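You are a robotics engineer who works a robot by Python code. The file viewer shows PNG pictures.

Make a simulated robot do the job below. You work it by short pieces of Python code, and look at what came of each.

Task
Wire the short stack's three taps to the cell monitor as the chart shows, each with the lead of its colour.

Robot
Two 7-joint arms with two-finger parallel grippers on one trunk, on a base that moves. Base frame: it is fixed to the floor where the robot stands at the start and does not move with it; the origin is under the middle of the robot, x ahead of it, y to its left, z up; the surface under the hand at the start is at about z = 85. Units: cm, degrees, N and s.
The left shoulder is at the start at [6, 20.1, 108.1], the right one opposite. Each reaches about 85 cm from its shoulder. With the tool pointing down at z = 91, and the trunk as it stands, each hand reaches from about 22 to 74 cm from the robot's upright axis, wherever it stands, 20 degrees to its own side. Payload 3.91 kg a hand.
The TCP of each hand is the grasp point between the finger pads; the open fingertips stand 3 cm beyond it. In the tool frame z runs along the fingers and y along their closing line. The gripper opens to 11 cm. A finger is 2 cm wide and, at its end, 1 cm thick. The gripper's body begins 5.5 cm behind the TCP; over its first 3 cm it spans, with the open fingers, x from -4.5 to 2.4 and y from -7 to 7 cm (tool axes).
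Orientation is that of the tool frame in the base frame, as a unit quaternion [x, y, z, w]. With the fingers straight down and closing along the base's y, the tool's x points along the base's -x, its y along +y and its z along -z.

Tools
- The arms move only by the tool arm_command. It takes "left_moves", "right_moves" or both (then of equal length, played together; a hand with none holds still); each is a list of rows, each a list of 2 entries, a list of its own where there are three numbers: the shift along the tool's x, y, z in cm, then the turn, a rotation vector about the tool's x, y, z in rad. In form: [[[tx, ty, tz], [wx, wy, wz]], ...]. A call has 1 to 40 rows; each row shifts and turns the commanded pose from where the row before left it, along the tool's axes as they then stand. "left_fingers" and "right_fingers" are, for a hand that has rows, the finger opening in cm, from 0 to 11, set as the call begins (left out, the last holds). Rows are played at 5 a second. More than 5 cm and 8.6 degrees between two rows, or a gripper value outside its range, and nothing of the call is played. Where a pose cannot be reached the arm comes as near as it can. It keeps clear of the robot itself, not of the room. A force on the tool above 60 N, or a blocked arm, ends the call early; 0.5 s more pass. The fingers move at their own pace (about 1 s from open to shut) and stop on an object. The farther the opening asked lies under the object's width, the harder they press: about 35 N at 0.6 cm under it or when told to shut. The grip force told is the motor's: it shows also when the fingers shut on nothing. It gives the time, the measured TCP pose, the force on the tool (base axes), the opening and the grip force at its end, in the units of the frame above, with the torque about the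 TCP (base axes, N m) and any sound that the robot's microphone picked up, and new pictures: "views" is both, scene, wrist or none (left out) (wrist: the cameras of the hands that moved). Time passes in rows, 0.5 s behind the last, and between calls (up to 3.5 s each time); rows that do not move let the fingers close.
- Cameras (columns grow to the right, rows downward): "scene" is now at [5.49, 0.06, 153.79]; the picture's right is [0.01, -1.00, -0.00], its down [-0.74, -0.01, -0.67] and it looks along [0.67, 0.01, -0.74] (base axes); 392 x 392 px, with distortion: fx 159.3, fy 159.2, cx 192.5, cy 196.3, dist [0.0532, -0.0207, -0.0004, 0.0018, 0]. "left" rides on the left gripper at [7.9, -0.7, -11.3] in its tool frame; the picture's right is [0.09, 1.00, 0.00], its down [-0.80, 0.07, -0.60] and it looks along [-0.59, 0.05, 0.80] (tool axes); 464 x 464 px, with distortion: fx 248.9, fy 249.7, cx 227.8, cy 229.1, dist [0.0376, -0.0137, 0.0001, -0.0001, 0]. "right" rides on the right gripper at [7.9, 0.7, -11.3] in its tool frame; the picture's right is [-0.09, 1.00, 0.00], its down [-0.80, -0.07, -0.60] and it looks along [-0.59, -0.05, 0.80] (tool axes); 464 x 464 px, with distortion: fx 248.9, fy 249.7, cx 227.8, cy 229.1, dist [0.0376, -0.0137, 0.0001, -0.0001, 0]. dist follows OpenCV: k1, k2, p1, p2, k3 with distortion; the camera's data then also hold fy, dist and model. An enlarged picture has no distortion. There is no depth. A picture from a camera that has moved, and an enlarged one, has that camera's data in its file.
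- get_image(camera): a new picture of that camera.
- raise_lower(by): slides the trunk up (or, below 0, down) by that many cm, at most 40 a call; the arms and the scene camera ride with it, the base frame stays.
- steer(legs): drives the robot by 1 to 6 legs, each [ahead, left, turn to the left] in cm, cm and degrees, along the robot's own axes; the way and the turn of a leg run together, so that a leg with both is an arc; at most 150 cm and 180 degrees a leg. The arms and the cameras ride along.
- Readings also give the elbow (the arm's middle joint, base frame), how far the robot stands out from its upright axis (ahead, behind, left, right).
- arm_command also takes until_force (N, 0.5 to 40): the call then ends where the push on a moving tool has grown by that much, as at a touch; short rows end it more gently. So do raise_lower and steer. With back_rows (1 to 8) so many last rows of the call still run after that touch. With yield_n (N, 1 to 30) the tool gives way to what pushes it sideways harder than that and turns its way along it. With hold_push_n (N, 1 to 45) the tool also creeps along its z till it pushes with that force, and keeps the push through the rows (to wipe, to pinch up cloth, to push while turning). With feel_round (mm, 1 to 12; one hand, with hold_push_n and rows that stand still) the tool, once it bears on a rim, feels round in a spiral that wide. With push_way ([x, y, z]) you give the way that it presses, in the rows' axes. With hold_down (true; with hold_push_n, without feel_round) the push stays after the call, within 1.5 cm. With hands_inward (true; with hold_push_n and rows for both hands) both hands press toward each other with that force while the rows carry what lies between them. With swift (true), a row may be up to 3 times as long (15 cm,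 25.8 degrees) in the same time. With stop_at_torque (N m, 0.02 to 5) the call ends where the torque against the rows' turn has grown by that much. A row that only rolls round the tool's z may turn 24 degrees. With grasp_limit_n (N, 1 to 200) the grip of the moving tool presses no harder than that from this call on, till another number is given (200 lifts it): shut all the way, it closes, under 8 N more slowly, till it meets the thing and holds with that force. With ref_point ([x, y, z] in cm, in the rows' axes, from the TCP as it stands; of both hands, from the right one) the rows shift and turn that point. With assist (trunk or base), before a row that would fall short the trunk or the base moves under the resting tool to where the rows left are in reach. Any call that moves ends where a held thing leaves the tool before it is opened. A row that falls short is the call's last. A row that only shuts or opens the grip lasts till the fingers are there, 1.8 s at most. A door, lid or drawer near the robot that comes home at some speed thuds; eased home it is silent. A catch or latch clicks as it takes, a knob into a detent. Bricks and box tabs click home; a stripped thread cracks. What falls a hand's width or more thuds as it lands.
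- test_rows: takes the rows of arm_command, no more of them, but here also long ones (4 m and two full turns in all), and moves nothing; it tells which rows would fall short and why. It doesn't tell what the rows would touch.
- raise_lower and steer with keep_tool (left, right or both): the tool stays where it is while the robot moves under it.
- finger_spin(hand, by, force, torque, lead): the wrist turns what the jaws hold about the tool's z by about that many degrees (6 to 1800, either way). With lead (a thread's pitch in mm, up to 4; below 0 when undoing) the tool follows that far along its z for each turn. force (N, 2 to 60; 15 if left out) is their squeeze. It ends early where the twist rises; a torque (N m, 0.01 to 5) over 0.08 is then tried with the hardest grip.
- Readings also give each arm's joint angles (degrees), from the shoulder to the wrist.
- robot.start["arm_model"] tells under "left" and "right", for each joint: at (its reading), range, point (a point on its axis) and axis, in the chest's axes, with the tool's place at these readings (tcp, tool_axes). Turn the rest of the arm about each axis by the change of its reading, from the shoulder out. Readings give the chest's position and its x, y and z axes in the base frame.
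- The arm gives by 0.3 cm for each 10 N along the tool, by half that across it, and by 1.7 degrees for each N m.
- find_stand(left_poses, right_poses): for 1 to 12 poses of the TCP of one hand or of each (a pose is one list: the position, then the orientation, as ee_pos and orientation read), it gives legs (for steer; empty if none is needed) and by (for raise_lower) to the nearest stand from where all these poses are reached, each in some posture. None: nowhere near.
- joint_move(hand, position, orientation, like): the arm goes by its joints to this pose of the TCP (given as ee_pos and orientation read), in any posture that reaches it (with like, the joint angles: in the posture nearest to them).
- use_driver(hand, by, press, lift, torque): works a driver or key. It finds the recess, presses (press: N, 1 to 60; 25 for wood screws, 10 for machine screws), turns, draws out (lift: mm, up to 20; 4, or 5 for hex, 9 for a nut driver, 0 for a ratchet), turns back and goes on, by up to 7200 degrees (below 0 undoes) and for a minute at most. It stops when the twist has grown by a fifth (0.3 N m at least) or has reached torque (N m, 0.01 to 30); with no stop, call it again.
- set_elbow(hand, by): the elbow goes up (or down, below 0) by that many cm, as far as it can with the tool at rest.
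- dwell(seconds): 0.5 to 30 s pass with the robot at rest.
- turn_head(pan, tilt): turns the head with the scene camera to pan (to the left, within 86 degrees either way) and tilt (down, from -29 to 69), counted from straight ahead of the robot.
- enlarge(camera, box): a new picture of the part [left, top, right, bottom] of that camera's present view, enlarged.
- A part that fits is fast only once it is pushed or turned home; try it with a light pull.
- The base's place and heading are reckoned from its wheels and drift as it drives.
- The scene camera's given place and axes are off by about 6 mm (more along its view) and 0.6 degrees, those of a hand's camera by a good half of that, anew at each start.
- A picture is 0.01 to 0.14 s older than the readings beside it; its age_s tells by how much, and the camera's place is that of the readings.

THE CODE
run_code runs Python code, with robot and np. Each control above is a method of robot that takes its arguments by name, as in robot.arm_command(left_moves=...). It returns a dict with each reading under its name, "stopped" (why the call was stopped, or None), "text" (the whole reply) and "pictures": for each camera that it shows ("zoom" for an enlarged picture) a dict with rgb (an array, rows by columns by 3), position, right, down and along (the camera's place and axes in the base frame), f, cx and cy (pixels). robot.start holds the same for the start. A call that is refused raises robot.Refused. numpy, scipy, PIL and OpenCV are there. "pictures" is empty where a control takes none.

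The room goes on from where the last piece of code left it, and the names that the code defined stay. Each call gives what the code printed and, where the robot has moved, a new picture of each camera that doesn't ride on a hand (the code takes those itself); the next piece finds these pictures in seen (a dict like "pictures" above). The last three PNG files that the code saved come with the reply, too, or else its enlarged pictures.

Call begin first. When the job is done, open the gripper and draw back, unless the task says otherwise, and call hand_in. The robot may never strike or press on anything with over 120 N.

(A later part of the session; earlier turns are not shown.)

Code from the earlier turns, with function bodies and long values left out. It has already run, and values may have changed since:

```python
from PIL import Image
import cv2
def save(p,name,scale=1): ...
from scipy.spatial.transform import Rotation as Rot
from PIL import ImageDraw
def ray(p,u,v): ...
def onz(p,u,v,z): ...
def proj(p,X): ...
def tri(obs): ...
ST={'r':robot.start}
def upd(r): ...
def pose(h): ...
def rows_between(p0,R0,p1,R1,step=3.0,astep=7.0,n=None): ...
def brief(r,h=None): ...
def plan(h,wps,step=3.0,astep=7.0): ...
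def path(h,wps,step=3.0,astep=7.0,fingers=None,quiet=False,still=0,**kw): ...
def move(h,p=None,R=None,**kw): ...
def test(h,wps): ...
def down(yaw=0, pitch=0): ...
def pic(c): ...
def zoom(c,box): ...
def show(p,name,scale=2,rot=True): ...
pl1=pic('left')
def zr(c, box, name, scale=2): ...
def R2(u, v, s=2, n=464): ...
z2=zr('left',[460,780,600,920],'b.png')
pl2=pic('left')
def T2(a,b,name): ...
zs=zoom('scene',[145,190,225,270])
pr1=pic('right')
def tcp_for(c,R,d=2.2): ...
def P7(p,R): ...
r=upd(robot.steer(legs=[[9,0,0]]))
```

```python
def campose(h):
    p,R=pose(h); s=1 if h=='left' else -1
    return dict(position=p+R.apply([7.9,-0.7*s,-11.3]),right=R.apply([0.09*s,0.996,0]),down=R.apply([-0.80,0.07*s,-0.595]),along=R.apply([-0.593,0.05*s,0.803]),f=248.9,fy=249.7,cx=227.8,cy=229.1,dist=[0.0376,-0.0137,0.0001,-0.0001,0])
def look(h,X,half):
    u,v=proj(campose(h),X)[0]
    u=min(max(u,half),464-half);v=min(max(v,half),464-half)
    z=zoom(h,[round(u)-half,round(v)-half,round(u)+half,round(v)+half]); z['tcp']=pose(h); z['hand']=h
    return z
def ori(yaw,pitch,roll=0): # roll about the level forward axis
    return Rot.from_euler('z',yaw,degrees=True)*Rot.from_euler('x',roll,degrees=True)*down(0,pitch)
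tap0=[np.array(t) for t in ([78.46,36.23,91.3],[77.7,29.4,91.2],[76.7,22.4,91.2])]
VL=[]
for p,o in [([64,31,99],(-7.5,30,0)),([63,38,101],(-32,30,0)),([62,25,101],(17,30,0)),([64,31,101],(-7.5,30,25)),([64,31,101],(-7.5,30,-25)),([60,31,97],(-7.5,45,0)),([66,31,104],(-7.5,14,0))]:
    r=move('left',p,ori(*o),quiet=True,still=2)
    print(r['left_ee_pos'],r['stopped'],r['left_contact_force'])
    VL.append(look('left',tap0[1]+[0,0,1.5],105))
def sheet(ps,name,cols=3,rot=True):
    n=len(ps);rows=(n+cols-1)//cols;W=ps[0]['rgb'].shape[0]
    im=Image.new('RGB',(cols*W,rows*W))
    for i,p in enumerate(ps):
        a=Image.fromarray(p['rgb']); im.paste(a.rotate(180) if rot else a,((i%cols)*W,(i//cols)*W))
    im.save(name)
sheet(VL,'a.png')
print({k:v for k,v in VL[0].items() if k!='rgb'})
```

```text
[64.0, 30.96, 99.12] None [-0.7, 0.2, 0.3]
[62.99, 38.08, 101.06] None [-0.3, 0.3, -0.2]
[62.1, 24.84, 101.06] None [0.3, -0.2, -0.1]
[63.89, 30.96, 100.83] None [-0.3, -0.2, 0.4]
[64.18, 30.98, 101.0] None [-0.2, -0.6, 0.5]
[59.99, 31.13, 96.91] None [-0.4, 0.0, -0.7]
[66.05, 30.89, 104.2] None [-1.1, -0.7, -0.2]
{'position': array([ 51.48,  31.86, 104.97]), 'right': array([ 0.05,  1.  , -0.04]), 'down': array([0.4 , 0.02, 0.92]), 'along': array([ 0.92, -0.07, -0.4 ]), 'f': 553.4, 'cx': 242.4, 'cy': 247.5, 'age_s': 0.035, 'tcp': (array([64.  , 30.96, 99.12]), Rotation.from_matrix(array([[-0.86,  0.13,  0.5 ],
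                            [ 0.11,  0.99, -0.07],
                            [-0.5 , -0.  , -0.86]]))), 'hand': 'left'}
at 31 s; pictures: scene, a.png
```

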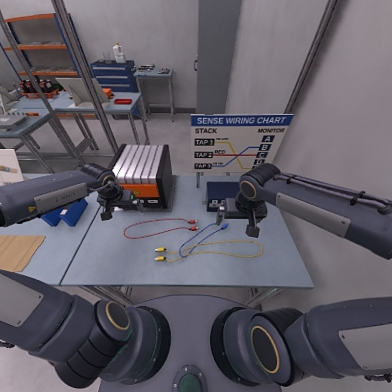

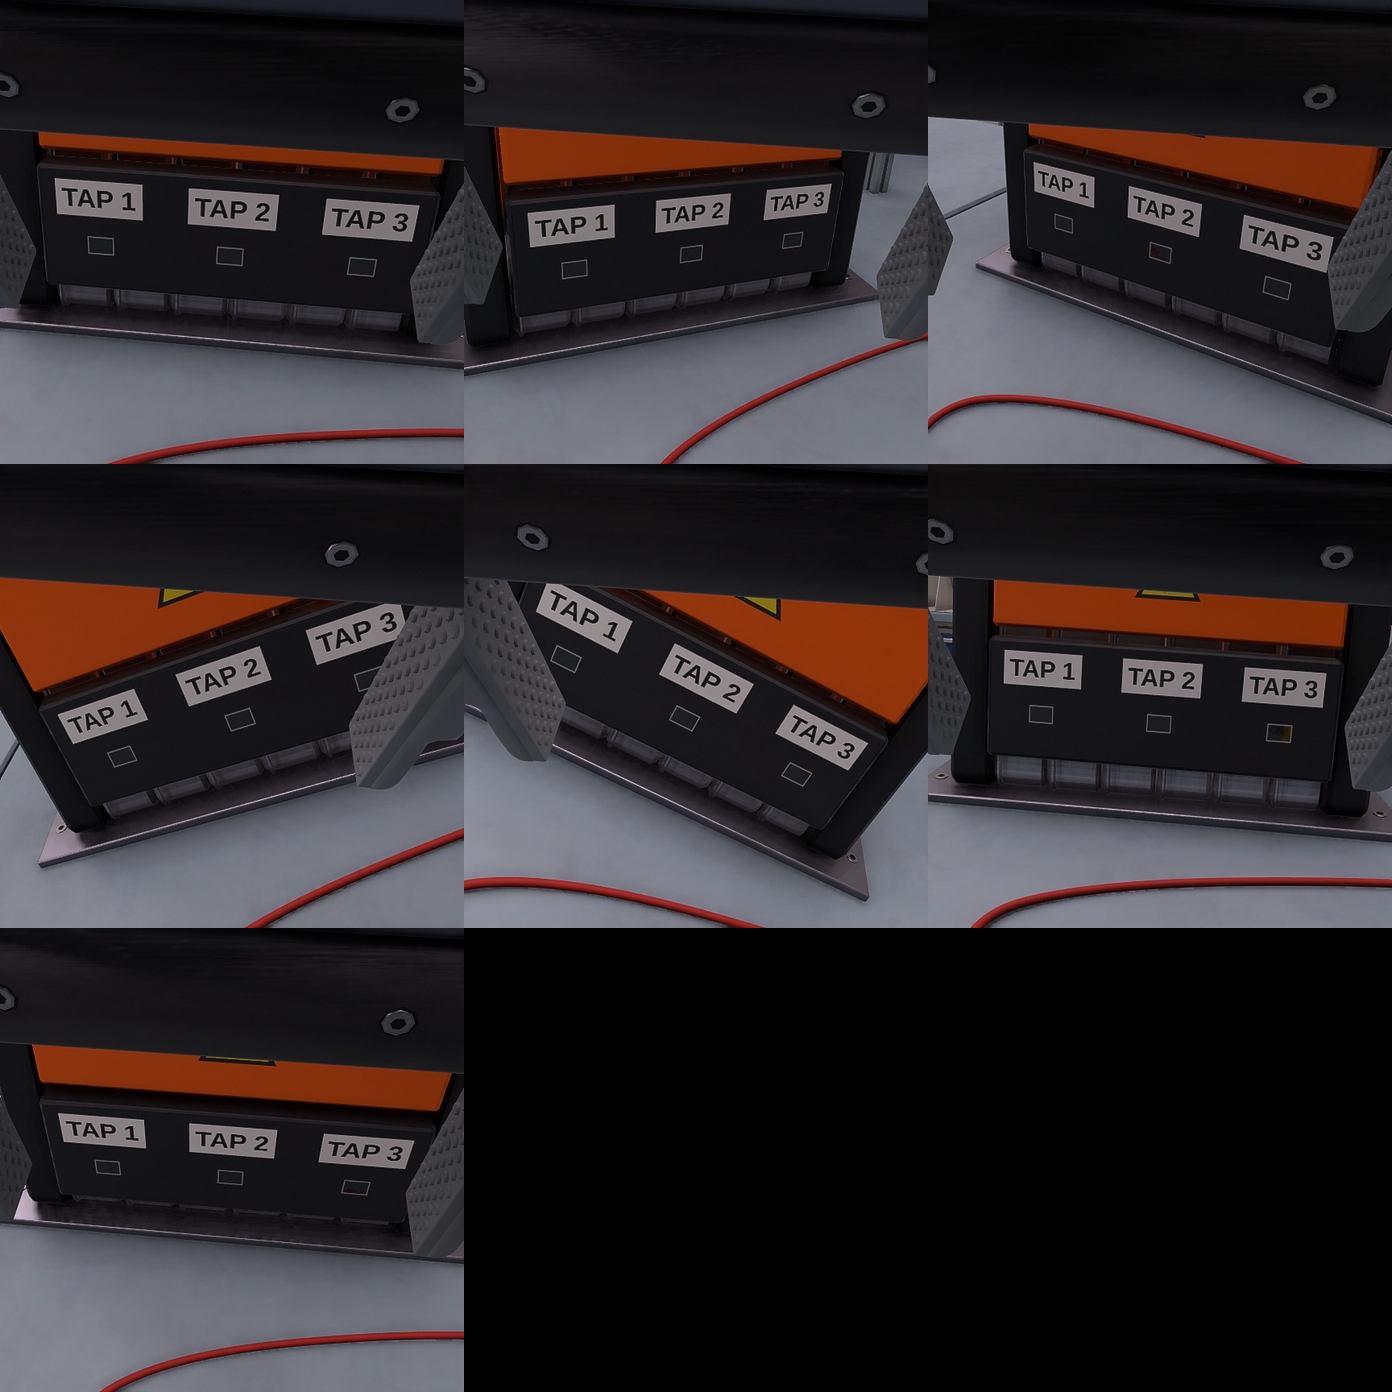

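```python
from scipy.ndimage import map_coordinates, gaussian_filter
from scipy.optimize import least_squares
def gray(p): return p['rgb'].astype(float).mean(2)
def refine_quad(g,q,w=3.0,mode='edge'):
    q=np.array(q,float);c=q.mean(0);L=[]
    for i in range(4):
        a,b=q[i],q[(i+1)%4];t=(b-a)/np.linalg.norm(b-a);n=np.array([t[1],-t[0]])
        if n@((a+b)/2-c)<0:n=-n
        s=np.arange(-w,w+.01,0.1);pts=[]
        for f in np.linspace(0.15,0.85,15):
            m=a+f*(b-a);xy=m+s[:,None]*n
            pr=map_coordinates(g,[xy[:,1],xy[:,0]],order=3,mode='nearest',prefilter=True)
            d={'edge':-np.gradient(pr),'dark':np.gradient(pr),'line':pr-pr.min()}[mode]
            k=d.argmax();ww=np.clip(d-0.5*d[k],0,None)*(abs(s-s[k])<1.5)
            pts.append(m+n*(ww@s)/max(ww.sum(),1e-9))
        vx,vy,x0,y0=cv2.fitLine(np.array(pts,np.float32),cv2.DIST_HUBER,0,.01,.01).ravel()
        L.append(np.cross([x0,y0,1],[x0+vx,y0+vy,1]))
    out=[]
    for i in range(4):
        x=np.cross(L[i-1],L[i]);out.append(x[:2]/x[2])
    return np.array(out)
def find_quads(p,thr,amin=400):
    g=gray(p);m=(g>thr).astype(np.uint8);cs,_=cv2.findContours(m,cv2.RETR_EXTERNAL,cv2.CHAIN_APPROX_NONE);Q=[]
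    for c in cs:
        A=cv2.contourArea(c)
        if A<amin or A>9000: continue
        hl=cv2.convexHull(c);ap=cv2.approxPolyDP(hl,0.03*cv2.arcLength(hl,True),True)
        if len(ap)==4 and A>0.85*cv2.contourArea(hl): Q.append(refine_quad(g,ap[:,0],2.5))
    return Q
def pp(p,X):
    X=np.atleast_2d(X)-p['position'];z=X@p['along']
    return np.stack([p['cx']+p['f']*(X@p['right'])/z,p['cy']+p['f']*(X@p['down'])/z],1)
def onplane(p,u,v,X0,n):
    o,d=ray(p,u,v);return o+d*((X0-o)@n)/(d@n)
fw=np.array([np.cos(np.radians(-7.5)),np.sin(np.radians(-7.5)),0]);lf=np.array([-fw[1],fw[0],0]);up=np.array([0,0,1.])
obsL=[]
for i,p in enumerate(VL):
    for q in find_quads(p,85):
        W=np.array([onplane(p,*c,tap0[1],fw) for c in q]);c=W.mean(0)
        k=int(np.argmin([np.linalg.norm(c-t-[0,0,2.6]) for t in tap0]))
        ar=np.linalg.norm(np.cross(W[2]-W[0],W[3]-W[1]))/2
        print(i,k,c,round(ar,2))
        if np.linalg.norm(c-tap0[k]-[0,0,2.6])>1.5: continue
        if (i,k) in [(3,2),(4,0),(2,2)]: continue
        for w,uv in zip(W,q):
            j=int((w-c)@lf>0)+2*int((w-c)[2]>0); obsL.append((i,4*k+j,uv))
def corr(p,x):
    B=np.stack([p['right'],p['down'],p['along']],1);U,_,Vt=np.linalg.svd(B);B=U@Vt
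    B2=B@Rot.from_rotvec(x[3:6]).as_matrix();q=dict(p)
    q['position']=np.array(p['position'])+B@x[:3];q['right'],q['down'],q['along']=B2.T;return q
def bundle(V,obs,sp=0.05,sa=0.08):
    ids=sorted({o[1] for o in obs});X0=np.array([tri([(V[i],*uv) for i,k,uv in obs if k==j])[0] for j in ids]);n=len(V)
    def un(x): return x[:6],x[6:6+6*n].reshape(n,6),x[6+6*n:].reshape(-1,3)
    def f(x):
        c,e,X=un(x);C=[corr(V[i],c+e[i]) for i in range(n)]
        r=[(pp(C[i],X[ids.index(k)])[0]-uv)/0.2 for i,k,uv in obs]
        return np.concatenate(r+[c[:3]/0.3,c[3:]/np.radians(.35),(e[:,:3]/sp).ravel(),(e[:,3:]/np.radians(sa)).ravel()])
    s=least_squares(f,np.concatenate([np.zeros(6+6*n),X0.ravel()]),loss='soft_l1')
    c,e,X=un(s.x);cov=np.linalg.inv(s.jac.T@s.jac);sd=np.sqrt(np.diag(cov))
    print('cam',c[:3],np.degrees(c[3:]),'sd',sd[:3],np.degrees(sd[3:6]),'rms px',0.2*np.sqrt(np.mean(s.fun[:2*len(obs)]**2)))
    print(np.c_[e[:,:3],np.degrees(e[:,3:])]);return c,e,dict(zip(ids,X))
cL,eL,XL=bundle(VL,obsL)
for k in XL: print(k,XL[k])
```

```text
0 0 [78.62 36.35 94.02] 9.29
0 1 [77.7  29.41 93.99] 9.29
0 2 [76.79 22.47 93.94] 9.3
1 2 [76.78 22.41 93.85] 9.28
1 1 [77.69 29.33 93.88] 9.27
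1 0 [78.6  36.25 93.9 ] 9.25
2 0 [78.58 36.05 94.01] 9.27
2 1 [77.67 29.14 93.97] 9.25
2 2 [76.75 22.22 93.94] 9.27
3 2 [76.78 22.42 93.88] 8.72
3 1 [77.69 29.32 93.96] 9.28
3 0 [78.6  36.25 94.  ] 9.26
4 0 [78.59 36.14 93.97] 8.85
4 0 [78.59 36.16 91.32] 1.54
4 1 [77.68 29.23 93.97] 9.23
4 2 [76.77 22.31 93.92] 9.27
5 0 [78.61 36.33 93.93] 9.21
5 1 [77.7  29.42 93.91] 9.2
5 2 [76.79 22.51 93.89] 9.2
6 0 [78.59 36.19 94.22] 9.17
6 1 [77.69 29.3  94.15] 9.23
6 2 [76.78 22.38 94.08] 9.24
cam [-0.    0.18  0.21] [ 0.04 -0.25 -0.27] sd [0.15 0.12 0.29] [0.16 0.24 0.29] rms px 0.06466204909518171
[[-0.09 -0.01  0.07  0.02 -0.08 -0.02]
 [ 0.07  0.07 -0.03 -0.07  0.03  0.07]
 [ 0.04 -0.    0.03  0.01  0.02 -0.  ]
 [ 0.01  0.02  0.03 -0.04  0.01  0.02]
 [ 0.01 -0.   -0.02  0.    0.02 -0.04]
 [-0.07 -0.   -0.04  0.   -0.08  0.03]
 [-0.01 -0.05 -0.01  0.08  0.02 -0.08]]
0 [78.55 33.79 93.04]
1 [79.17 38.35 93.03]
2 [78.55 33.79 95.05]
3 [79.18 38.35 95.04]
4 [77.6  26.87 93.06]
5 [78.22 31.43 93.05]
6 [77.61 26.87 95.06]
7 [78.25 31.43 95.04]
8 [76.66 19.96 93.06]
9 [77.29 24.52 93.05]
10 [76.66 19.97 95.08]
11 [77.32 24.51 95.05]
at 31 s; pictures: none, as the robot has not moved
```

```python
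PL=np.array(list(XL.values()));c0=PL.mean(0);n=np.linalg.svd(PL-c0)[2][2];n*=np.sign(n[0]);print('normal',n,np.degrees(np.arctan2(n[1],n[0])),np.degrees(np.arcsin(n[2])))
yawS=np.degrees(np.arctan2(n[1],n[0]))
fwS=np.array([np.cos(np.radians(yawS)),np.sin(np.radians(yawS)),0]);lfS=np.array([-fwS[1],fwS[0],0])
def rect(c,l,w,h): return np.array([c+l*w/2+up*h/2,c-l*w/2+up*h/2,c-l*w/2-up*h/2,c+l*w/2-up*h/2])
TAP=[]
for k in range(3):
    c=np.mean([XL[4*k+j] for j in range(4)],0)-[0,0,2.68];ob=[[] for _ in range(4)]
    for i in [0,1,2,3,4,5,6]:
        if (i,k)==(3,2): continue
        p=corr(VL[i],cL+eL[i]);q=refine_quad(gray(p),pp(p,rect(c,lfS,1.38,1.05)),3,'line')
        for j in range(4): ob[j].append((p,*q[j]))
    W=np.array([tri(o)[0] for o in ob]);TAP.append(W.mean(0))
    print(k,W.mean(0),'w',(W[0]+W[3]-W[1]-W[2])@lfS/2,'h',(W[0]+W[1]-W[2]-W[3])[2]/2,'off plane',(W.mean(0)-c0)@fwS)
move('left',[58,30,106],down(-7.5,25),quiet=True)
mon0=np.array([71.7,-17.4,90.9])
VR=[]
for p,o in [([58,-15.5,99],(-7.5,30,0)),([58,-9,101],(-32,30,0)),([57,-21,101],(12,30,0)),([59,-15.5,101],(-7.5,30,22)),([59,-15.5,101],(-7.5,30,-22)),([55,-15,97],(-7.5,45,0)),([61,-16,104],(-7.5,14,0))]:
    r=move('right',p,ori(*o),quiet=True,still=2)
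    print(r['right_ee_pos'],r['stopped'],r['right_contact_force'],r['right_elbow'])
    VR.append(look('right',mon0+[0,0,1.],115))
sheet(VR,'a.png')
```

```text
normal [ 0.99 -0.14 -0.01] -7.781868788547566 -0.38398983264216763
0 [78.85 36.06 91.34] w 1.3633379506852492 h 0.985356448482527 off plane -0.012913279499617392
1 [77.91 29.15 91.36] w 1.3640154393201092 h 0.9788090704937247 off plane -0.010909103308144326
2 [76.98 22.23 91.37] w 1.363434923804763 h 0.9790850594566649 off plane 0.0007800083406724515
[58.21, -15.46, 98.93] None [0.1, 0.5, -0.2] [27.88, -21.74, 139.37]
[57.83, -8.85, 101.01] None [-0.1, 0.5, 0.9] [31.03, -18.06, 139.62]
[57.11, -21.0, 101.05] None [1.0, -1.1, -0.1] [23.2, -23.57, 138.96]
[58.94, -15.69, 100.94] None [0.1, 0.7, 0.7] [25.01, -24.66, 138.39]
[59.05, -15.5, 101.15] None [-0.4, 0.2, -0.1] [29.71, -15.77, 140.44]
[54.92, -14.76, 96.98] None [0.5, -0.6, 0.0] [28.97, -20.17, 139.65]
[61.16, -16.01, 103.94] None [0.4, -1.2, -0.5] [29.3, -19.03, 139.63]
at 45 s; pictures: scene, a.png
```

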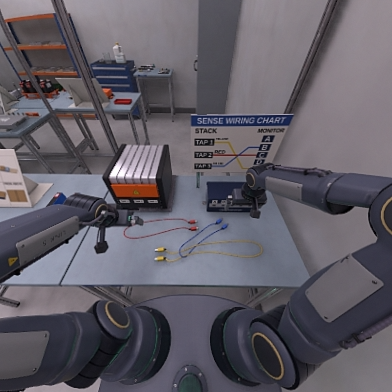

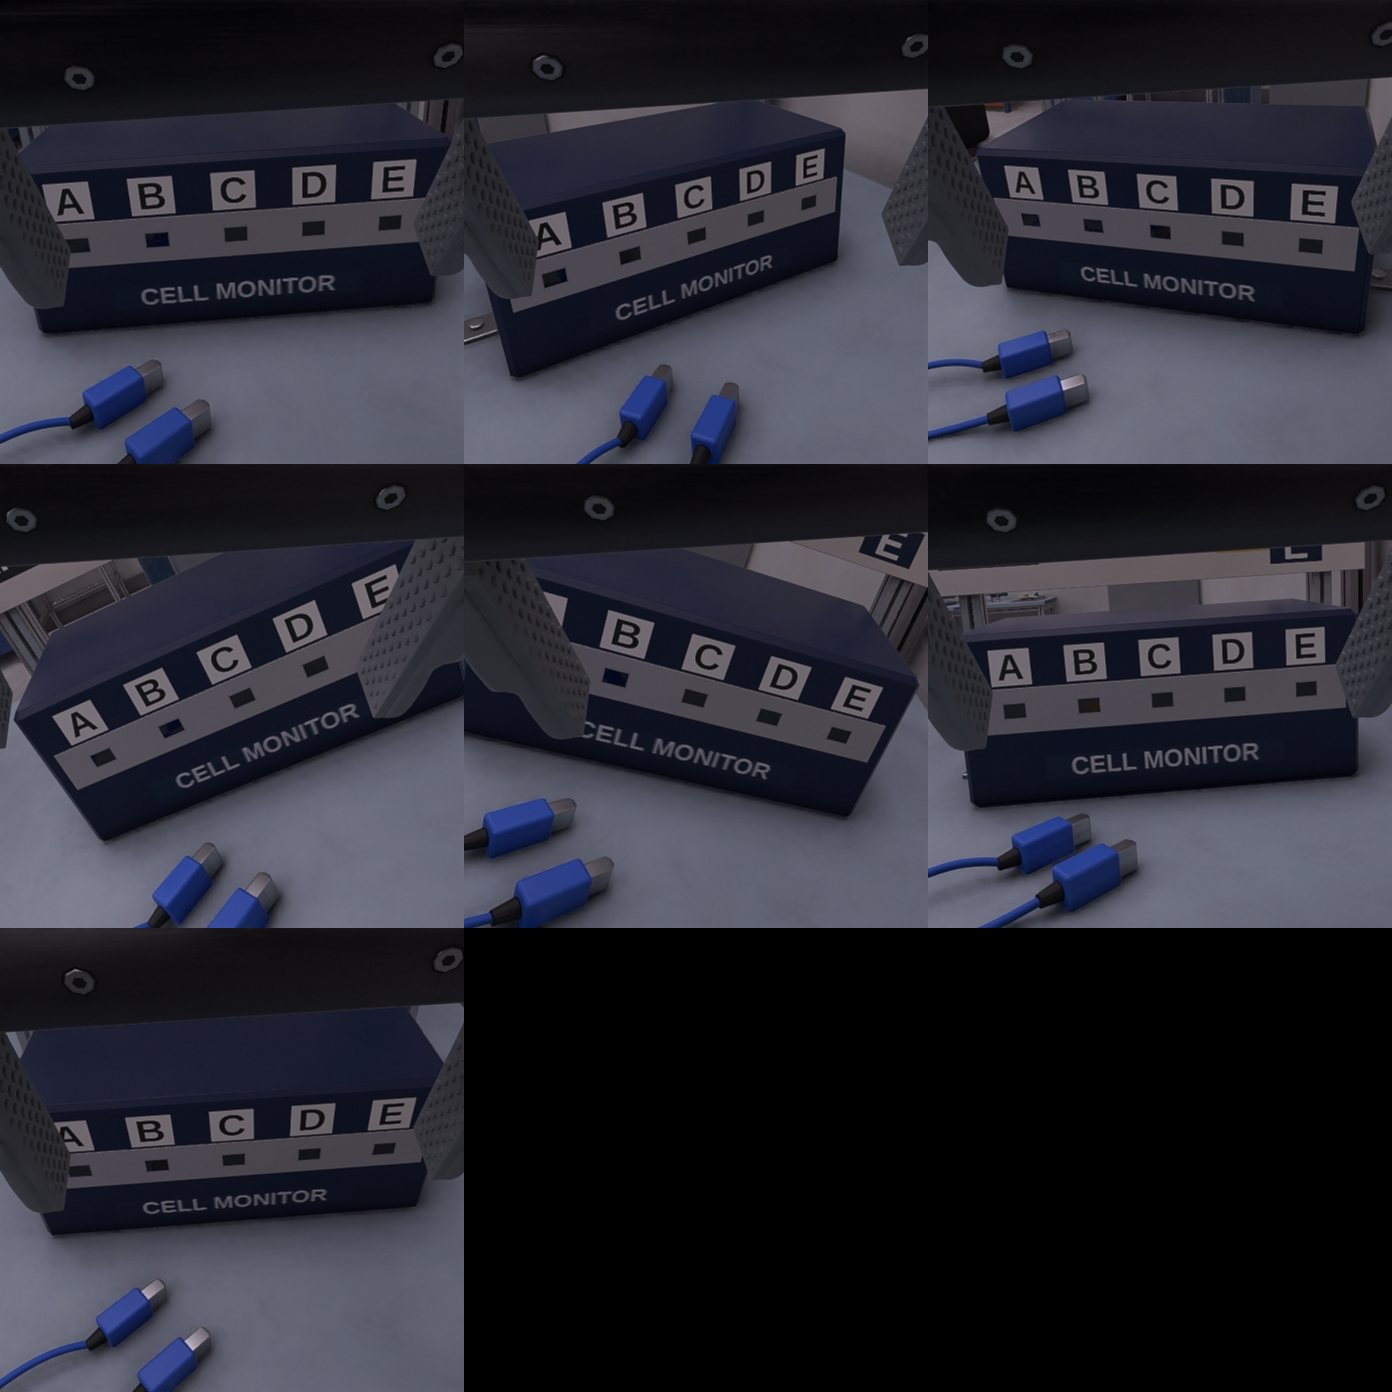

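```python
def U(u,v): return 463-u%464,463-v%464
Cc=[(236,234),(696,235),(1160,232),(242,698),(694,697),(1162,700),(233,1160)]
Xc,e=tri([(p,*U(*c)) for p,c in zip(VR,Cc)]);print(Xc,e)
Bc=[(157,240),(630,255),(1093,226),(172,728),(615,677),(1089,705),(156,1166)]
Xb,e=tri([(p,*U(*c)) for p,c in zip(VR,Bc)]);print(Xb,e)
Ec={0:(390,222),1:(808,202),2:(1310,246),4:(839,735),5:(1306,688),6:(383,1149)}
Xe,e=tri([(VR[i],*U(*c)) for i,c in Ec.items()]);print(Xe,e)
dl=(Xb-Xe)/3;print(dl,np.linalg.norm(dl))
hid={(0,0),(1,0),(3,4),(4,0),(6,0)}
obsR=[]
for i,p in enumerate(VR):
    g=gray(p);sh=np.array(U(*Cc[i]))-pp(p,Xc)[0]
    for k in range(5):
        if (i,k) in hid: continue
        c=Xc+dl*(2-k);q=pp(p,rect(c,lfS,1.3,0.92))+sh
        q=refine_quad(g,q,3,'dark');q=refine_quad(g,q,2,'dark')
        for j in range(4): obsR.append((i,4*k+j,q[j]))
cR,eR,XR=bundle(VR,obsR)
MON=[]
for k in range(5):
    W=np.array([XR[4*k+j] for j in range(4)]);MON.append(W.mean(0))
    print('ABCDE'[k],W.mean(0),'w',(W[0]+W[3]-W[1]-W[2])@lfS/2,'h',(W[0]+W[1]-W[2]-W[3])[2]/2,'tilt',(W[0]+W[1]-W[2]-W[3])@fwS/2)
d=MON[0]-MON[4];yawM=-np.degrees(np.arctan2(d[0],d[1]));print(yawM,d)
```

```text
[ 71.83 -17.55  91.52] [0.12 0.13 0.09 0.2  0.27 0.03 0.1 ]
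[ 72.42 -13.06  91.5 ] [0.08 0.14 0.08 0.25 0.27 0.06 0.08]
[ 70.5  -26.47  91.64] [0.15 0.14 0.08 0.18 0.05 0.12]
[ 0.64  4.47 -0.04] 4.515020500628156
cam [ 0.28 -0.26  0.09] [0.42 0.04 0.16] sd [0.17 0.13 0.25] [0.17 0.23 0.3 ] rms px 0.08823540703972071
[[ 0.05  0.    0.03 -0.01  0.09 -0.  ]
 [ 0.01  0.05 -0.   -0.09  0.01 -0.  ]
 [-0.03  0.02  0.01 -0.01 -0.05 -0.07]
 [ 0.01 -0.   -0.07  0.02  0.02  0.01]
 [-0.02 -0.01 -0.    0.   -0.02 -0.03]
 [-0.02 -0.01 -0.01  0.02 -0.03  0.03]
 [ 0.02 -0.04  0.03  0.07  0.02  0.06]]
A [72.97 -8.21 91.1 ] w 1.29542685716397 h 0.9107273529222581 tilt -0.028738213040778518
B [ 72.35 -12.7   91.1 ] w 1.2979235704418755 h 0.9018202355327034 tilt -0.020826769926380384
C [ 71.73 -17.19  91.1 ] w 1.3004270407123544 h 0.8841543835590571 tilt 0.02047554251616014
D [ 71.12 -21.69  91.09] w 1.3036964430490512 h 0.8991525021893523 tilt -0.006632206277591505
E [ 70.5  -26.18  91.1 ] w 1.3044364958216188 h 0.8892100049883354 tilt 0.011700604498578387
-7.851687372926961 [ 2.48 17.97 -0.  ]
at 45 s; pictures: none, as the robot has not moved
```

```python
CAL={'left':cL,'right':cR}
def lookc(h,X,half): return corr(look(h,X,half),CAL[h])
move('right',[50,-18,108],down(-7.8,20),quiet=True)
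Rg=down(-94,30);cg=np.array([67.5,3.6,85.8])
wps=[([60,18,106],down(-50,28)),(tcp_for(cg,Rg)+[-1,1,9],Rg)]
print(test('left',wps+[(tcp_for(cg,Rg),Rg)]))
r=path('left',wps,fingers=6,still=2)
v1=lookc('left',cg,50);show(v1,'a.png')
show(pic('left'),'b.png')
```

```text
left hand would fall short: row 2, 3 (row 2: joint 1 at its end (1 is at the shoulder); short by 13.0 cm and 34.0 degrees; another posture of the arm reaches the last pose; with assist the robot looks for a place from which the rows are in reach)
left pos [61.18, 15.36, 103.77] q [0.484, 0.839, -0.125, 0.214] F [-1.3, 0.6, -0.2] M [-0.02, 0.0, -0.01] w 6.01 gf 0.0 elb [45.25, 53.01, 123.67] j [-129.2, -46.3, -91.6, 118.7, 114.4, -58.8, -168.9]
  t 51.6 stopped None ['left hand out of reach, approached as far as the arm can: row 9 (row 9: joint 1 at its end (1 is at the shoulder); short by 1.1 cm and 3.0 degrees)', "left joints allow a turn about the tool's z of: [0.0, -340.0]"]
at 52 s; pictures: scene, a.png, b.png
```

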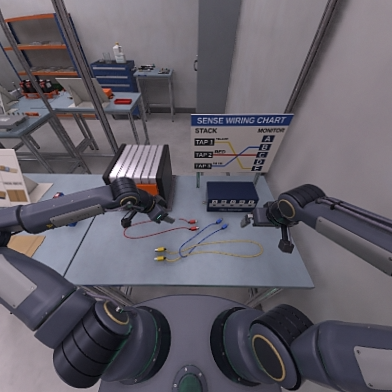

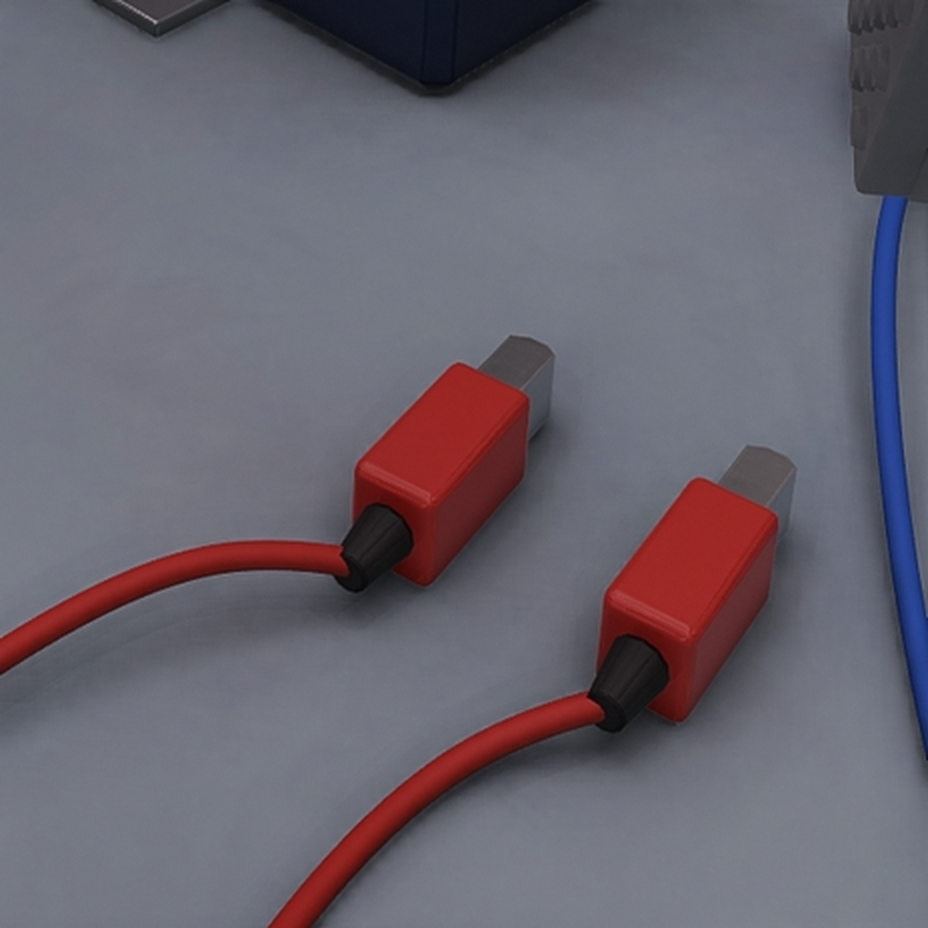

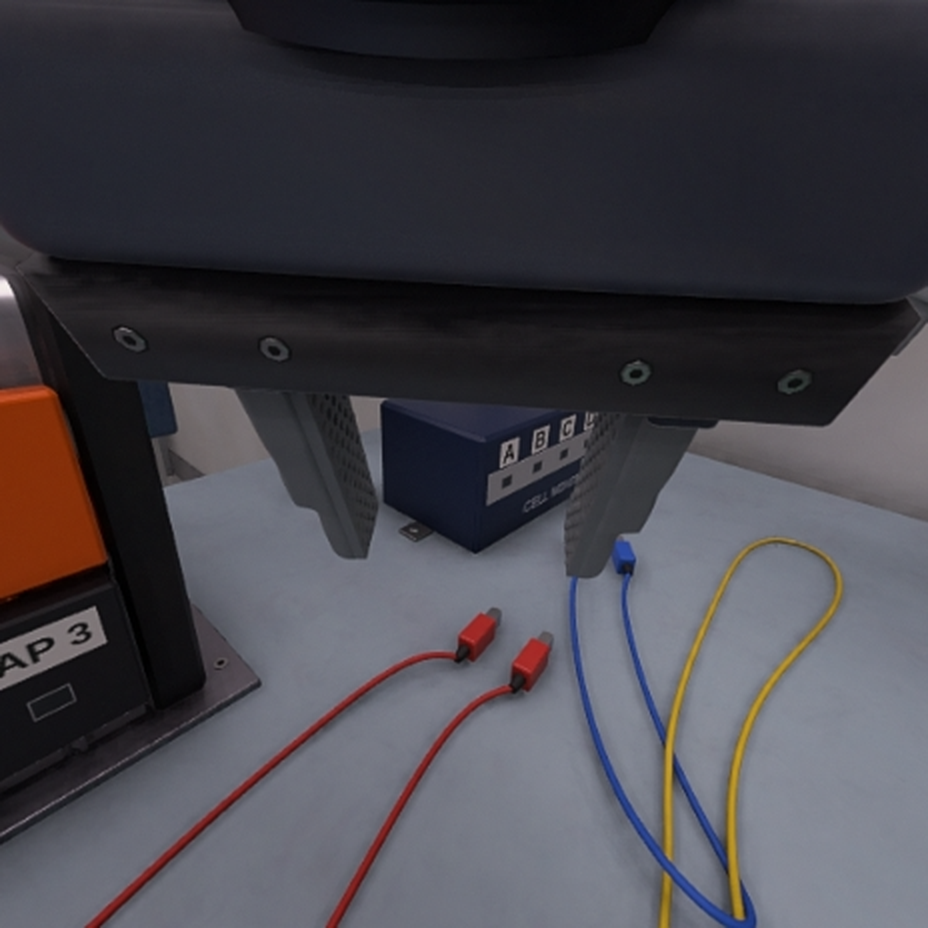

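```python
from scipy.spatial import ConvexHull
def cmask(p,col):
    a=p['rgb'].astype(float);R_,G_,B_=a[...,0],a[...,1],a[...,2];S=R_+G_+B_+25
    if col=='red': return (R_-np.maximum(G_,B_))/S/0.2
    if col=='blue': return (B_-np.maximum(R_,G_))/S/0.17
    if col=='yellow': return (np.minimum(R_,G_)-B_)/S/0.13
_sp=np.array([[np.cos(a)*np.cos(b),np.sin(a)*np.cos(b),np.sin(b)] for a in np.linspace(0,np.pi/2,4) for b in np.linspace(0,np.pi/2,4)])
def body_pts(d,r=0.13):
    return np.concatenate([((np.array(d)/2-r)+r*_sp)*s for s in [(i,j,k) for i in(1,-1) for j in(1,-1) for k in(1,-1)]])
def hull_sd(P,q):
    E=ConvexHull(P).equations;return (q@E[:,:2].T+E[:,2]).max(1)
def contour_pts(p,col):
    m=cv2.resize(gaussian_filter(cmask(p,col),0.6),None,fx=3,fy=3,interpolation=cv2.INTER_CUBIC)
    cs,_=cv2.findContours((m>1).astype(np.uint8),cv2.RETR_LIST,cv2.CHAIN_APPROX_NONE)
    q=np.concatenate([c[:,0] for c in cs if len(c)>60]).astype(float);return ((q+0.5)/3-0.5)[::3]
def PR(x): return Rot.from_euler('ZYX',x[3:6],degrees=True)
def fit_plug(views,col,x0,d0,free,gate=(0.5,0.25,0.1,0.05),verbose=True):
    # x = centre(3), yaw,pitch,roll ; d = length,width(y),height(z)
    th=np.r_[x0,d0].astype(float);free=np.array(free);Q=[contour_pts(p,col) for p in views]
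    def sd(t,p,q): return hull_sd(pp(p,t[:3]+PR(t).apply(body_pts(t[6:9]))),q)*((t[:3]-p['position'])@p['along'])/p['f']
    for g in gate:
        S=[q[abs(sd(th,p,q))<g] for p,q in zip(views,Q)]
        def f(y):
            t=th.copy();t[free]=y;return np.concatenate([sd(t,p,q) for p,q in zip(views,S)])
        s=least_squares(f,th[free],loss='cauchy',f_scale=g/4,x_scale=np.array([.1,.1,.1,3,3,3,.1,.1,.1])[free]);th[free]=s.x
    if verbose: print('fit',th,'n',[len(q) for q in S],'rms',np.sqrt(np.mean(s.fun**2)).round(4))
    return th
def box_edges(lo,hi):
    V=np.array([[x,y,z] for x in(lo[0],hi[0]) for y in(lo[1],hi[1]) for z in(lo[2],hi[2])])
    return [(V[a],V[b]) for a in range(8) for b in range(a) if bin(a^b).count('1')==1]
TIP=[1.2,0.8,1.2]
def overlay(p,name,ths=(),quads=(),s=2,gain=1.0):
    im=Image.fromarray(np.clip(p['rgb']*gain,0,255).astype(np.uint8)).resize((464*s,464*s),Image.LANCZOS);D=ImageDraw.Draw(im)
    def ln(A,c): D.line([tuple((u+0.5)*s-0.5) for u in pp(p,np.array(A))],fill=c)
    for t in ths:
        d=t[6:9];w,h=(TIP[1],TIP[2]) if d[1]<d[2] else (TIP[2],TIP[1])
        for e in box_edges(-d/2,d/2): ln(t[:3]+PR(t).apply(np.array(e)),(0,255,0))
        for e in box_edges([d[0]/2,-w/2,-h/2],[d[0]/2+TIP[0],w/2,h/2]): ln(t[:3]+PR(t).apply(np.array(e)),(0,255,255))
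    for q in quads: ln(np.r_[q,q[:1]],(255,0,255))
    im=im.rotate(180)
    if name: im.save(name)
    return im
c=onz(v1,*R2(442,470),85.9);print(c)
th=fit_plug([v1],'red',[*c,-94,0,0],[2.8,1.4,1.8],[0,1,3,6,7,8]);overlay(v1,'a.png',[th])
z2c=corr(z2,cL);c=onz(z2c,*R2(500,550),85.9)
thy=fit_plug([z2c],'yellow',[*c,88,0,0],[2.8,1.4,1.8],[0,1,3,6,7,8]);overlay(z2c,'b.png',[thy])
Vb=[corr(VR[i],cR+eR[i]) for i in range(7)];c=onz(Vb[6],*U(125,1317),85.9)
thb=fit_plug(Vb,'blue',[*c,-50,0,0],[2.8,1.4,1.8],[0,1,2,3,4,5,6,7,8]);overlay(Vb[2],'c.png',[thb])
```

```text
[67.72  3.33 85.9 ]
fit [ 67.73   3.34  85.9  -88.81   0.     0.     2.74   1.33   1.66] n [235] rms 0.0059
fit [55.07 19.17 85.9  89.09  0.    0.    2.75  1.32  1.7 ] n [604] rms 0.0146
fit [ 66.37  -9.68  85.7  -58.97  -0.11  -0.75   2.75   1.32   1.66] n [154, 139, 141, 145, 182, 155, 138] rms 0.0125
at 52 s; pictures: a.png, b.png, c.png
```

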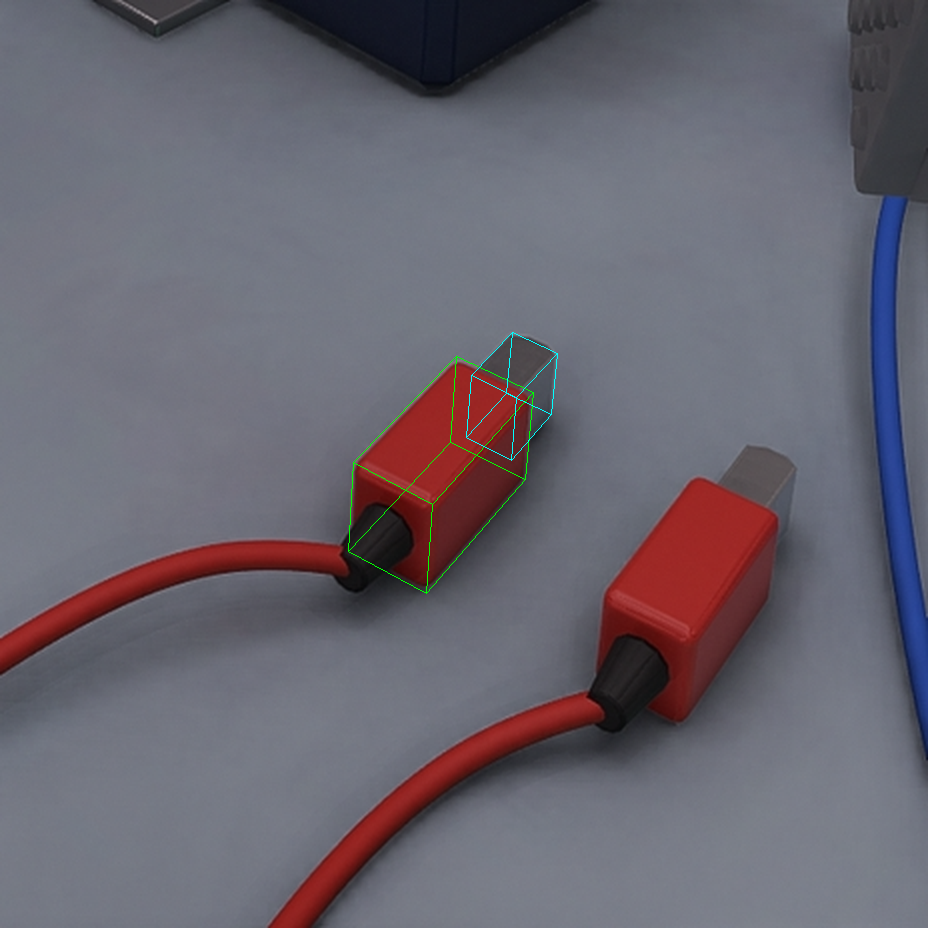

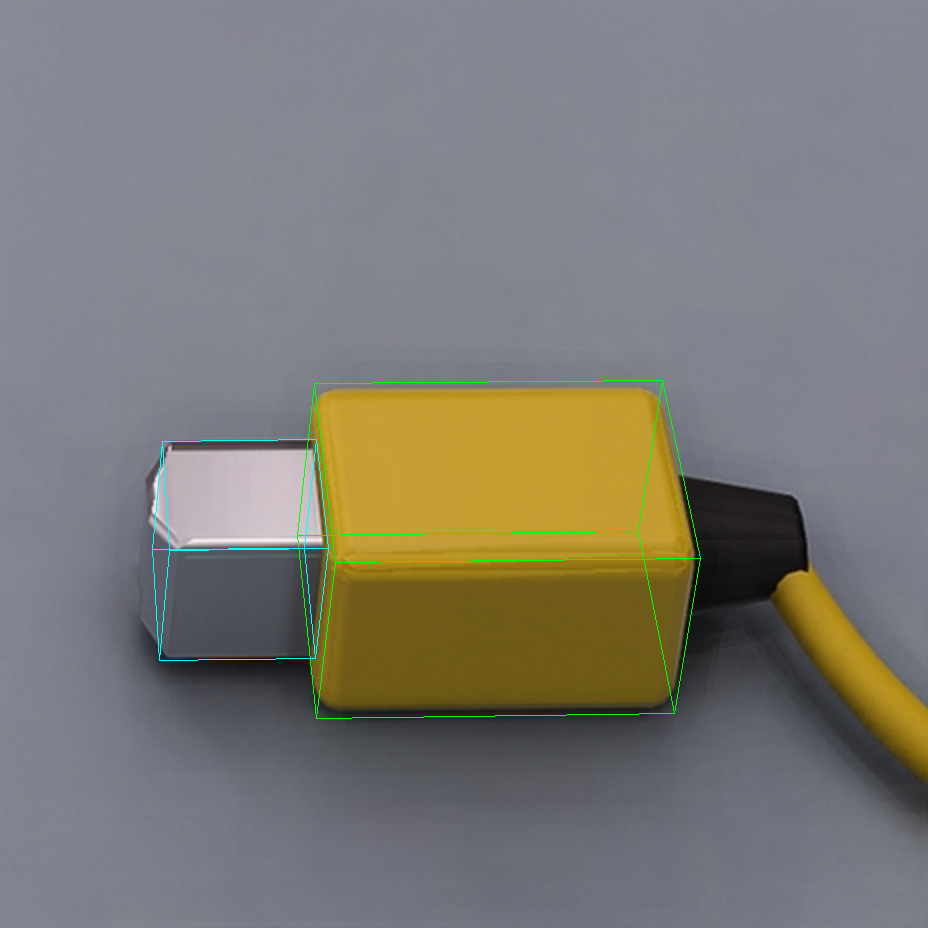

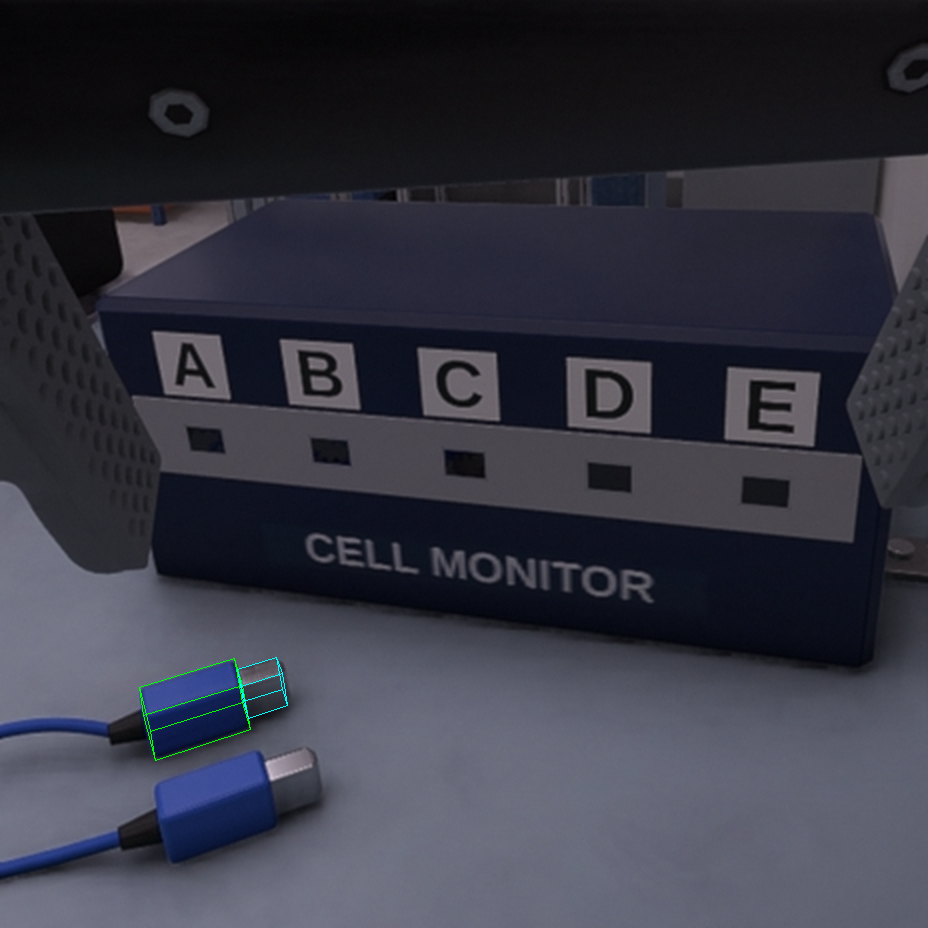

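```python
AM=robot.start['arm_model']
def fk(h,q):
    m=AM[h];r=ST['r'];C=np.array(r['chest axes']).T;c=np.array(r['chest position'])
    Rm=np.eye(3);t=np.zeros(3);pts=[]
    for i in range(7):
        a=np.array(m['axis'][i]);p=np.array(m['point'][i]);pts.append(c+C@(Rm@p+t))
        Ri=Rot.from_rotvec(a/np.linalg.norm(a)*np.radians(q[i]-m['at'][i])).as_matrix()
        t=t+Rm@(p-Ri@p);Rm=Rm@Ri
    return c+C@(Rm@np.array(m['tcp'])+t),Rot.from_matrix(C@Rm@np.array(m['tool_axes']).T),np.array(pts)
def ik(h,p,R,q0,w=0.01):
    rg=np.array(AM[h]['range'],float);q0=np.clip(np.array(q0,float),rg[:,0]+1,rg[:,1]-1)
    def f(q):
        a,b,_=fk(h,q);return np.r_[a-p,np.degrees((b*R.inv()).as_rotvec())*0.5,w*(q-q0)]
    s=least_squares(f,q0,bounds=(rg[:,0],rg[:,1]));return s.x,np.linalg.norm(s.fun[:6])
def go(h,wps,**kw):
    t=test(h,wps)
    if 'every row is in reach' not in t: raise RuntimeError(t)
    return path(h,wps,**kw)
a,b,_=fk('left',ST['r']['left_joint angles']);print(a,b.as_quat(),pose('left')[0])
for p,R in [([60,14,108],down(-50,5)),(tcp_for([67.7,3.3,86],down(-89,0)),down(-89,0)),(tcp_for([67.7,3.3,86],down(-89,15)),down(-89,15)),(tcp_for([67,20,86],ori(-8,15,55)),ori(-8,15,55)),(tcp_for([67,20,86],ori(-8,15,-55)),ori(-8,15,-55)),(tcp_for([67,20,86],down(-8,30)),down(-8,30))]:
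    q,e=ik('left',np.array(p,float),R,[-20,35,0,90,-10,60,20]);print(q,e,fk('left',q)[2][3],R.apply([0,0,1]))
print(test('left',[([57,17,114],down(-50,15))]))
```

```text
[ 61.05  15.37 103.98] [ 0.48  0.84 -0.13  0.21] [ 61.18  15.36 103.77]
[-21.15  19.03   5.38 102.4  -20.44  64.32  -6.83] 0.00899033758531492 [ 37.65  35.4  139.46] [ 0.06 -0.07 -1.  ]
[-18.06  58.75   9.04  82.58 -33.6   52.64 -34.09] 0.016947271738536808 [ 53.42  23.57 127.64] [ 0.  0. -1.]
[ -6.    55.15  17.21  90.29 -31.97  39.61 -40.21] 0.02197635595806044 [ 54.37  29.8  127.23] [ 0.   -0.26 -0.97]
[-51.21  73.43 -32.66  97.69 -49.08  55.3   64.69] 0.029005340123414453 [ 43.91   6.68 125.81] [ 0.37  0.75 -0.55]
[ 56.55  56.72  43.75 105.42   4.28  29.53 -27.31] 0.04215127261707378 [ 45.75  55.79 117.42] [ 0.15 -0.82 -0.55]
[-35.75  45.85 -36.02 124.28  -3.28 -10.67  12.46] 0.040698499692838105 [ 45.32  21.81 135.06] [ 0.5  -0.07 -0.87]
left hand would fall short: row 1 (row 1: joint 1 at its end (1 is at the shoulder); short by 9.9 cm and 15.0 degrees; another posture of the arm reaches the last pose; with assist the robot looks for a place from which the rows are in reach)
at 52 s; pictures: scene
```

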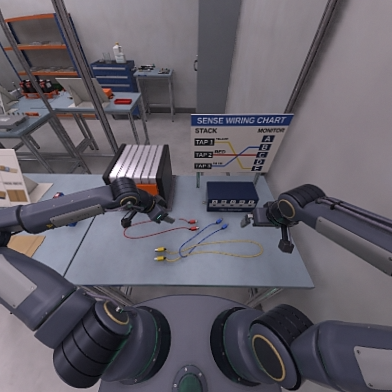

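```python
for w in [[([58,24,108],down(-40,28)),([54,30,116],down(-20,20))],[([58,28,108],down(-20,28)),([54,30,116],down(-10,20))],[([60,20,106],down(-45,30)),([58,30,112],down(-8,30))]]:
    print(test('left',w))
def T2(a,b,name):
    X,e=tri([(corr(pl1,cL),*R2(*a)),(corr(pl2,cL),*R2(*b))]); print(name,X,e,'ahead of panel',(TAP[1]-X)@fwS,'left',(X-TAP[1])@lfS); return X
T2((266,398),(35,393),'orange TL');T2((505,500),(303,500),'orange BR?');T2((523,600),(343,611),'endplate R bottom outer');T2((499,598),(318,608),'endplate R bottom inner');T2((548,617),(368,631),'plate FR');T2((383,549),(180,558),'tap2')
zs=zoom('scene',[100,135,190,225]);save(zs,'a.png',2)
```

```text
every row is in reach
every row is in reach
every row is in reach
orange TL [ 80.54  39.23 103.92] [0.03 0.03] ahead of panel -1.2436821748051807 left 10.351134874213688
orange BR? [76.59 18.68 97.01] [0.17 0.17] ahead of panel -0.10617113814278839 left -10.550065891543978
endplate R bottom outer [77.57 15.99 86.35] [0.02 0.02] ahead of panel -1.4421076508417952 left -13.086450609470504
endplate R bottom inner [78.   18.22 86.3 ] [0.06 0.06] ahead of panel -1.570585645765061 left -10.814059268900374
plate FR [76.46 13.7  85.21] [0.06 0.06] ahead of panel -0.6506349363257118 left -15.506032106468595
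tap2 [78.03 29.15 91.16] [0.02 0.02] ahead of panel -0.12127390415393358 left 0.01913051654554119
at 52 s; pictures: scene, a.png
```

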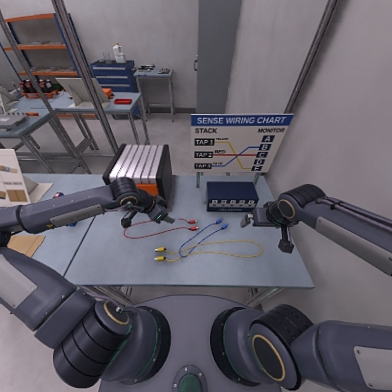

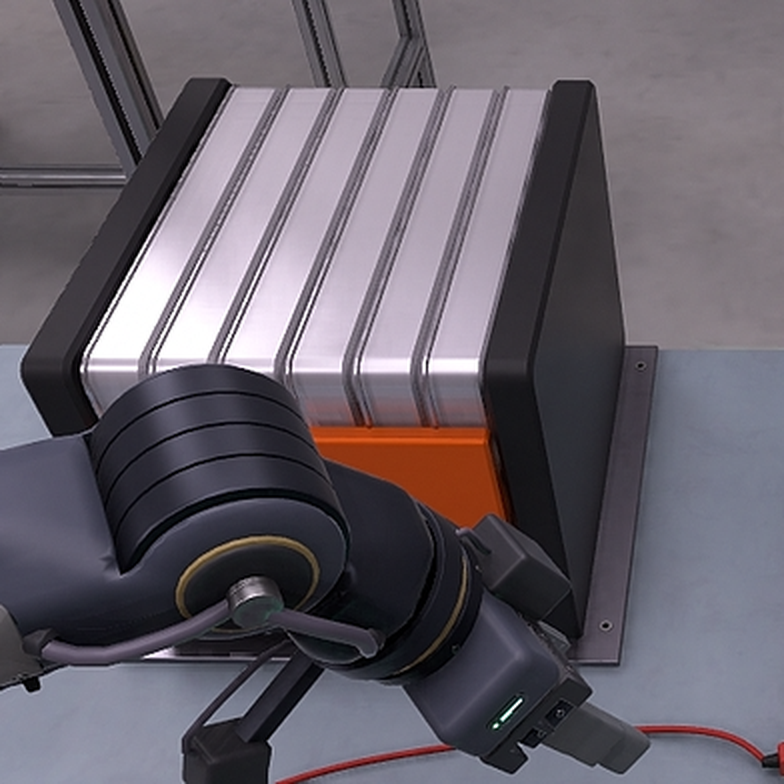

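```python
r=go('left',[([58,24,108],down(-40,28)),([54,30,116],down(-20,20))])
pT,RT=np.array([57,22,114.]),down(-40,5)
q,e=ik('left',pT,RT,[-20,35,0,90,-10,60,20]);print(q,e)
q0=np.array(r['left_joint angles'])
for s in np.linspace(0,1,9):
    a,b,P=fk('left',q0+(q-q0)*s);print(a,P[3],P[5])
```

```text
left pos [53.87, 30.01, 116.29] q [0.174, 0.97, -0.029, 0.167] F [0.6, 0.5, -0.8] M [0.01, 0.01, -0.04] w 6.01 gf 0.1 elb [29.16, 56.66, 128.25] j [-87.1, -33.3, -45.5, 115.5, 132.5, -87.2, -148.3]
  t 53.8 stopped None ["left joints allow a turn about the tool's z of: [40.0, -350.0]"]
[-20.08   3.94   1.05 104.24 -18.46  74.97  -6.63] 0.011308296462774401
[ 53.78  30.03 116.28] [ 29.1   56.63 128.1 ] [ 47.31  32.42 135.58]
[ 61.77  30.19 123.42] [ 26.63  54.95 130.33] [ 46.52  31.86 137.03]
[ 65.81  28.4  132.53] [ 24.87  52.81 132.49] [ 46.22  30.76 138.09]
[ 66.07  23.25 139.46] [ 23.9   50.39 134.49] [ 46.5   29.3  138.72]
[ 64.2   16.13 140.94] [ 23.74  47.86 136.27] [ 47.38  27.67 138.86]
[ 61.84  10.38 136.32] [ 24.35  45.41 137.76] [ 48.84  26.08 138.48]
[ 59.83   9.14 127.8 ] [ 25.68  43.19 138.88] [ 50.78  24.71 137.6 ]
[ 58.27  13.5  119.21] [ 27.62  41.38 139.61] [ 53.1   23.69 136.23]
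[ 57.    21.99 114.  ] [ 30.02  40.08 139.88] [ 55.64  23.13 134.42]
at 54 s; pictures: scene
```

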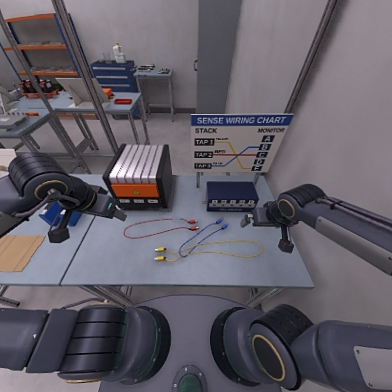

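```python
def jmove(h,p,R,like):
    r=upd(robot.joint_move(hand=h,position=list(map(float,p)),orientation=list(map(float,R.as_quat())),like=list(map(float,like))));brief(r,h);return r
pT,RT=np.array([60,20,119.]),down(-40,5)
q,e=ik('left',pT,RT,[-15,35,0,90,-10,60,20]);print(q,e)
try: jmove('left',pT,RT,q)
except robot.Refused as ex: print('refused',ex)
```

```text
[-19.35   9.26   5.35  90.42 -18.51  84.17  -5.91] 0.009421501018782575
left pos [59.97, 20.01, 119.16] q [0.343, 0.938, -0.015, 0.039] F [-0.1, 0.3, -0.1] M [0.0, -0.02, 0.04] w 6.01 gf 0.0 elb [32.77, 38.72, 140.08] j [-19.3, 9.0, 5.5, 90.8, -18.6, 84.2, -5.8]
  t 58.3 stopped None []
at 58 s; pictures: scene
```

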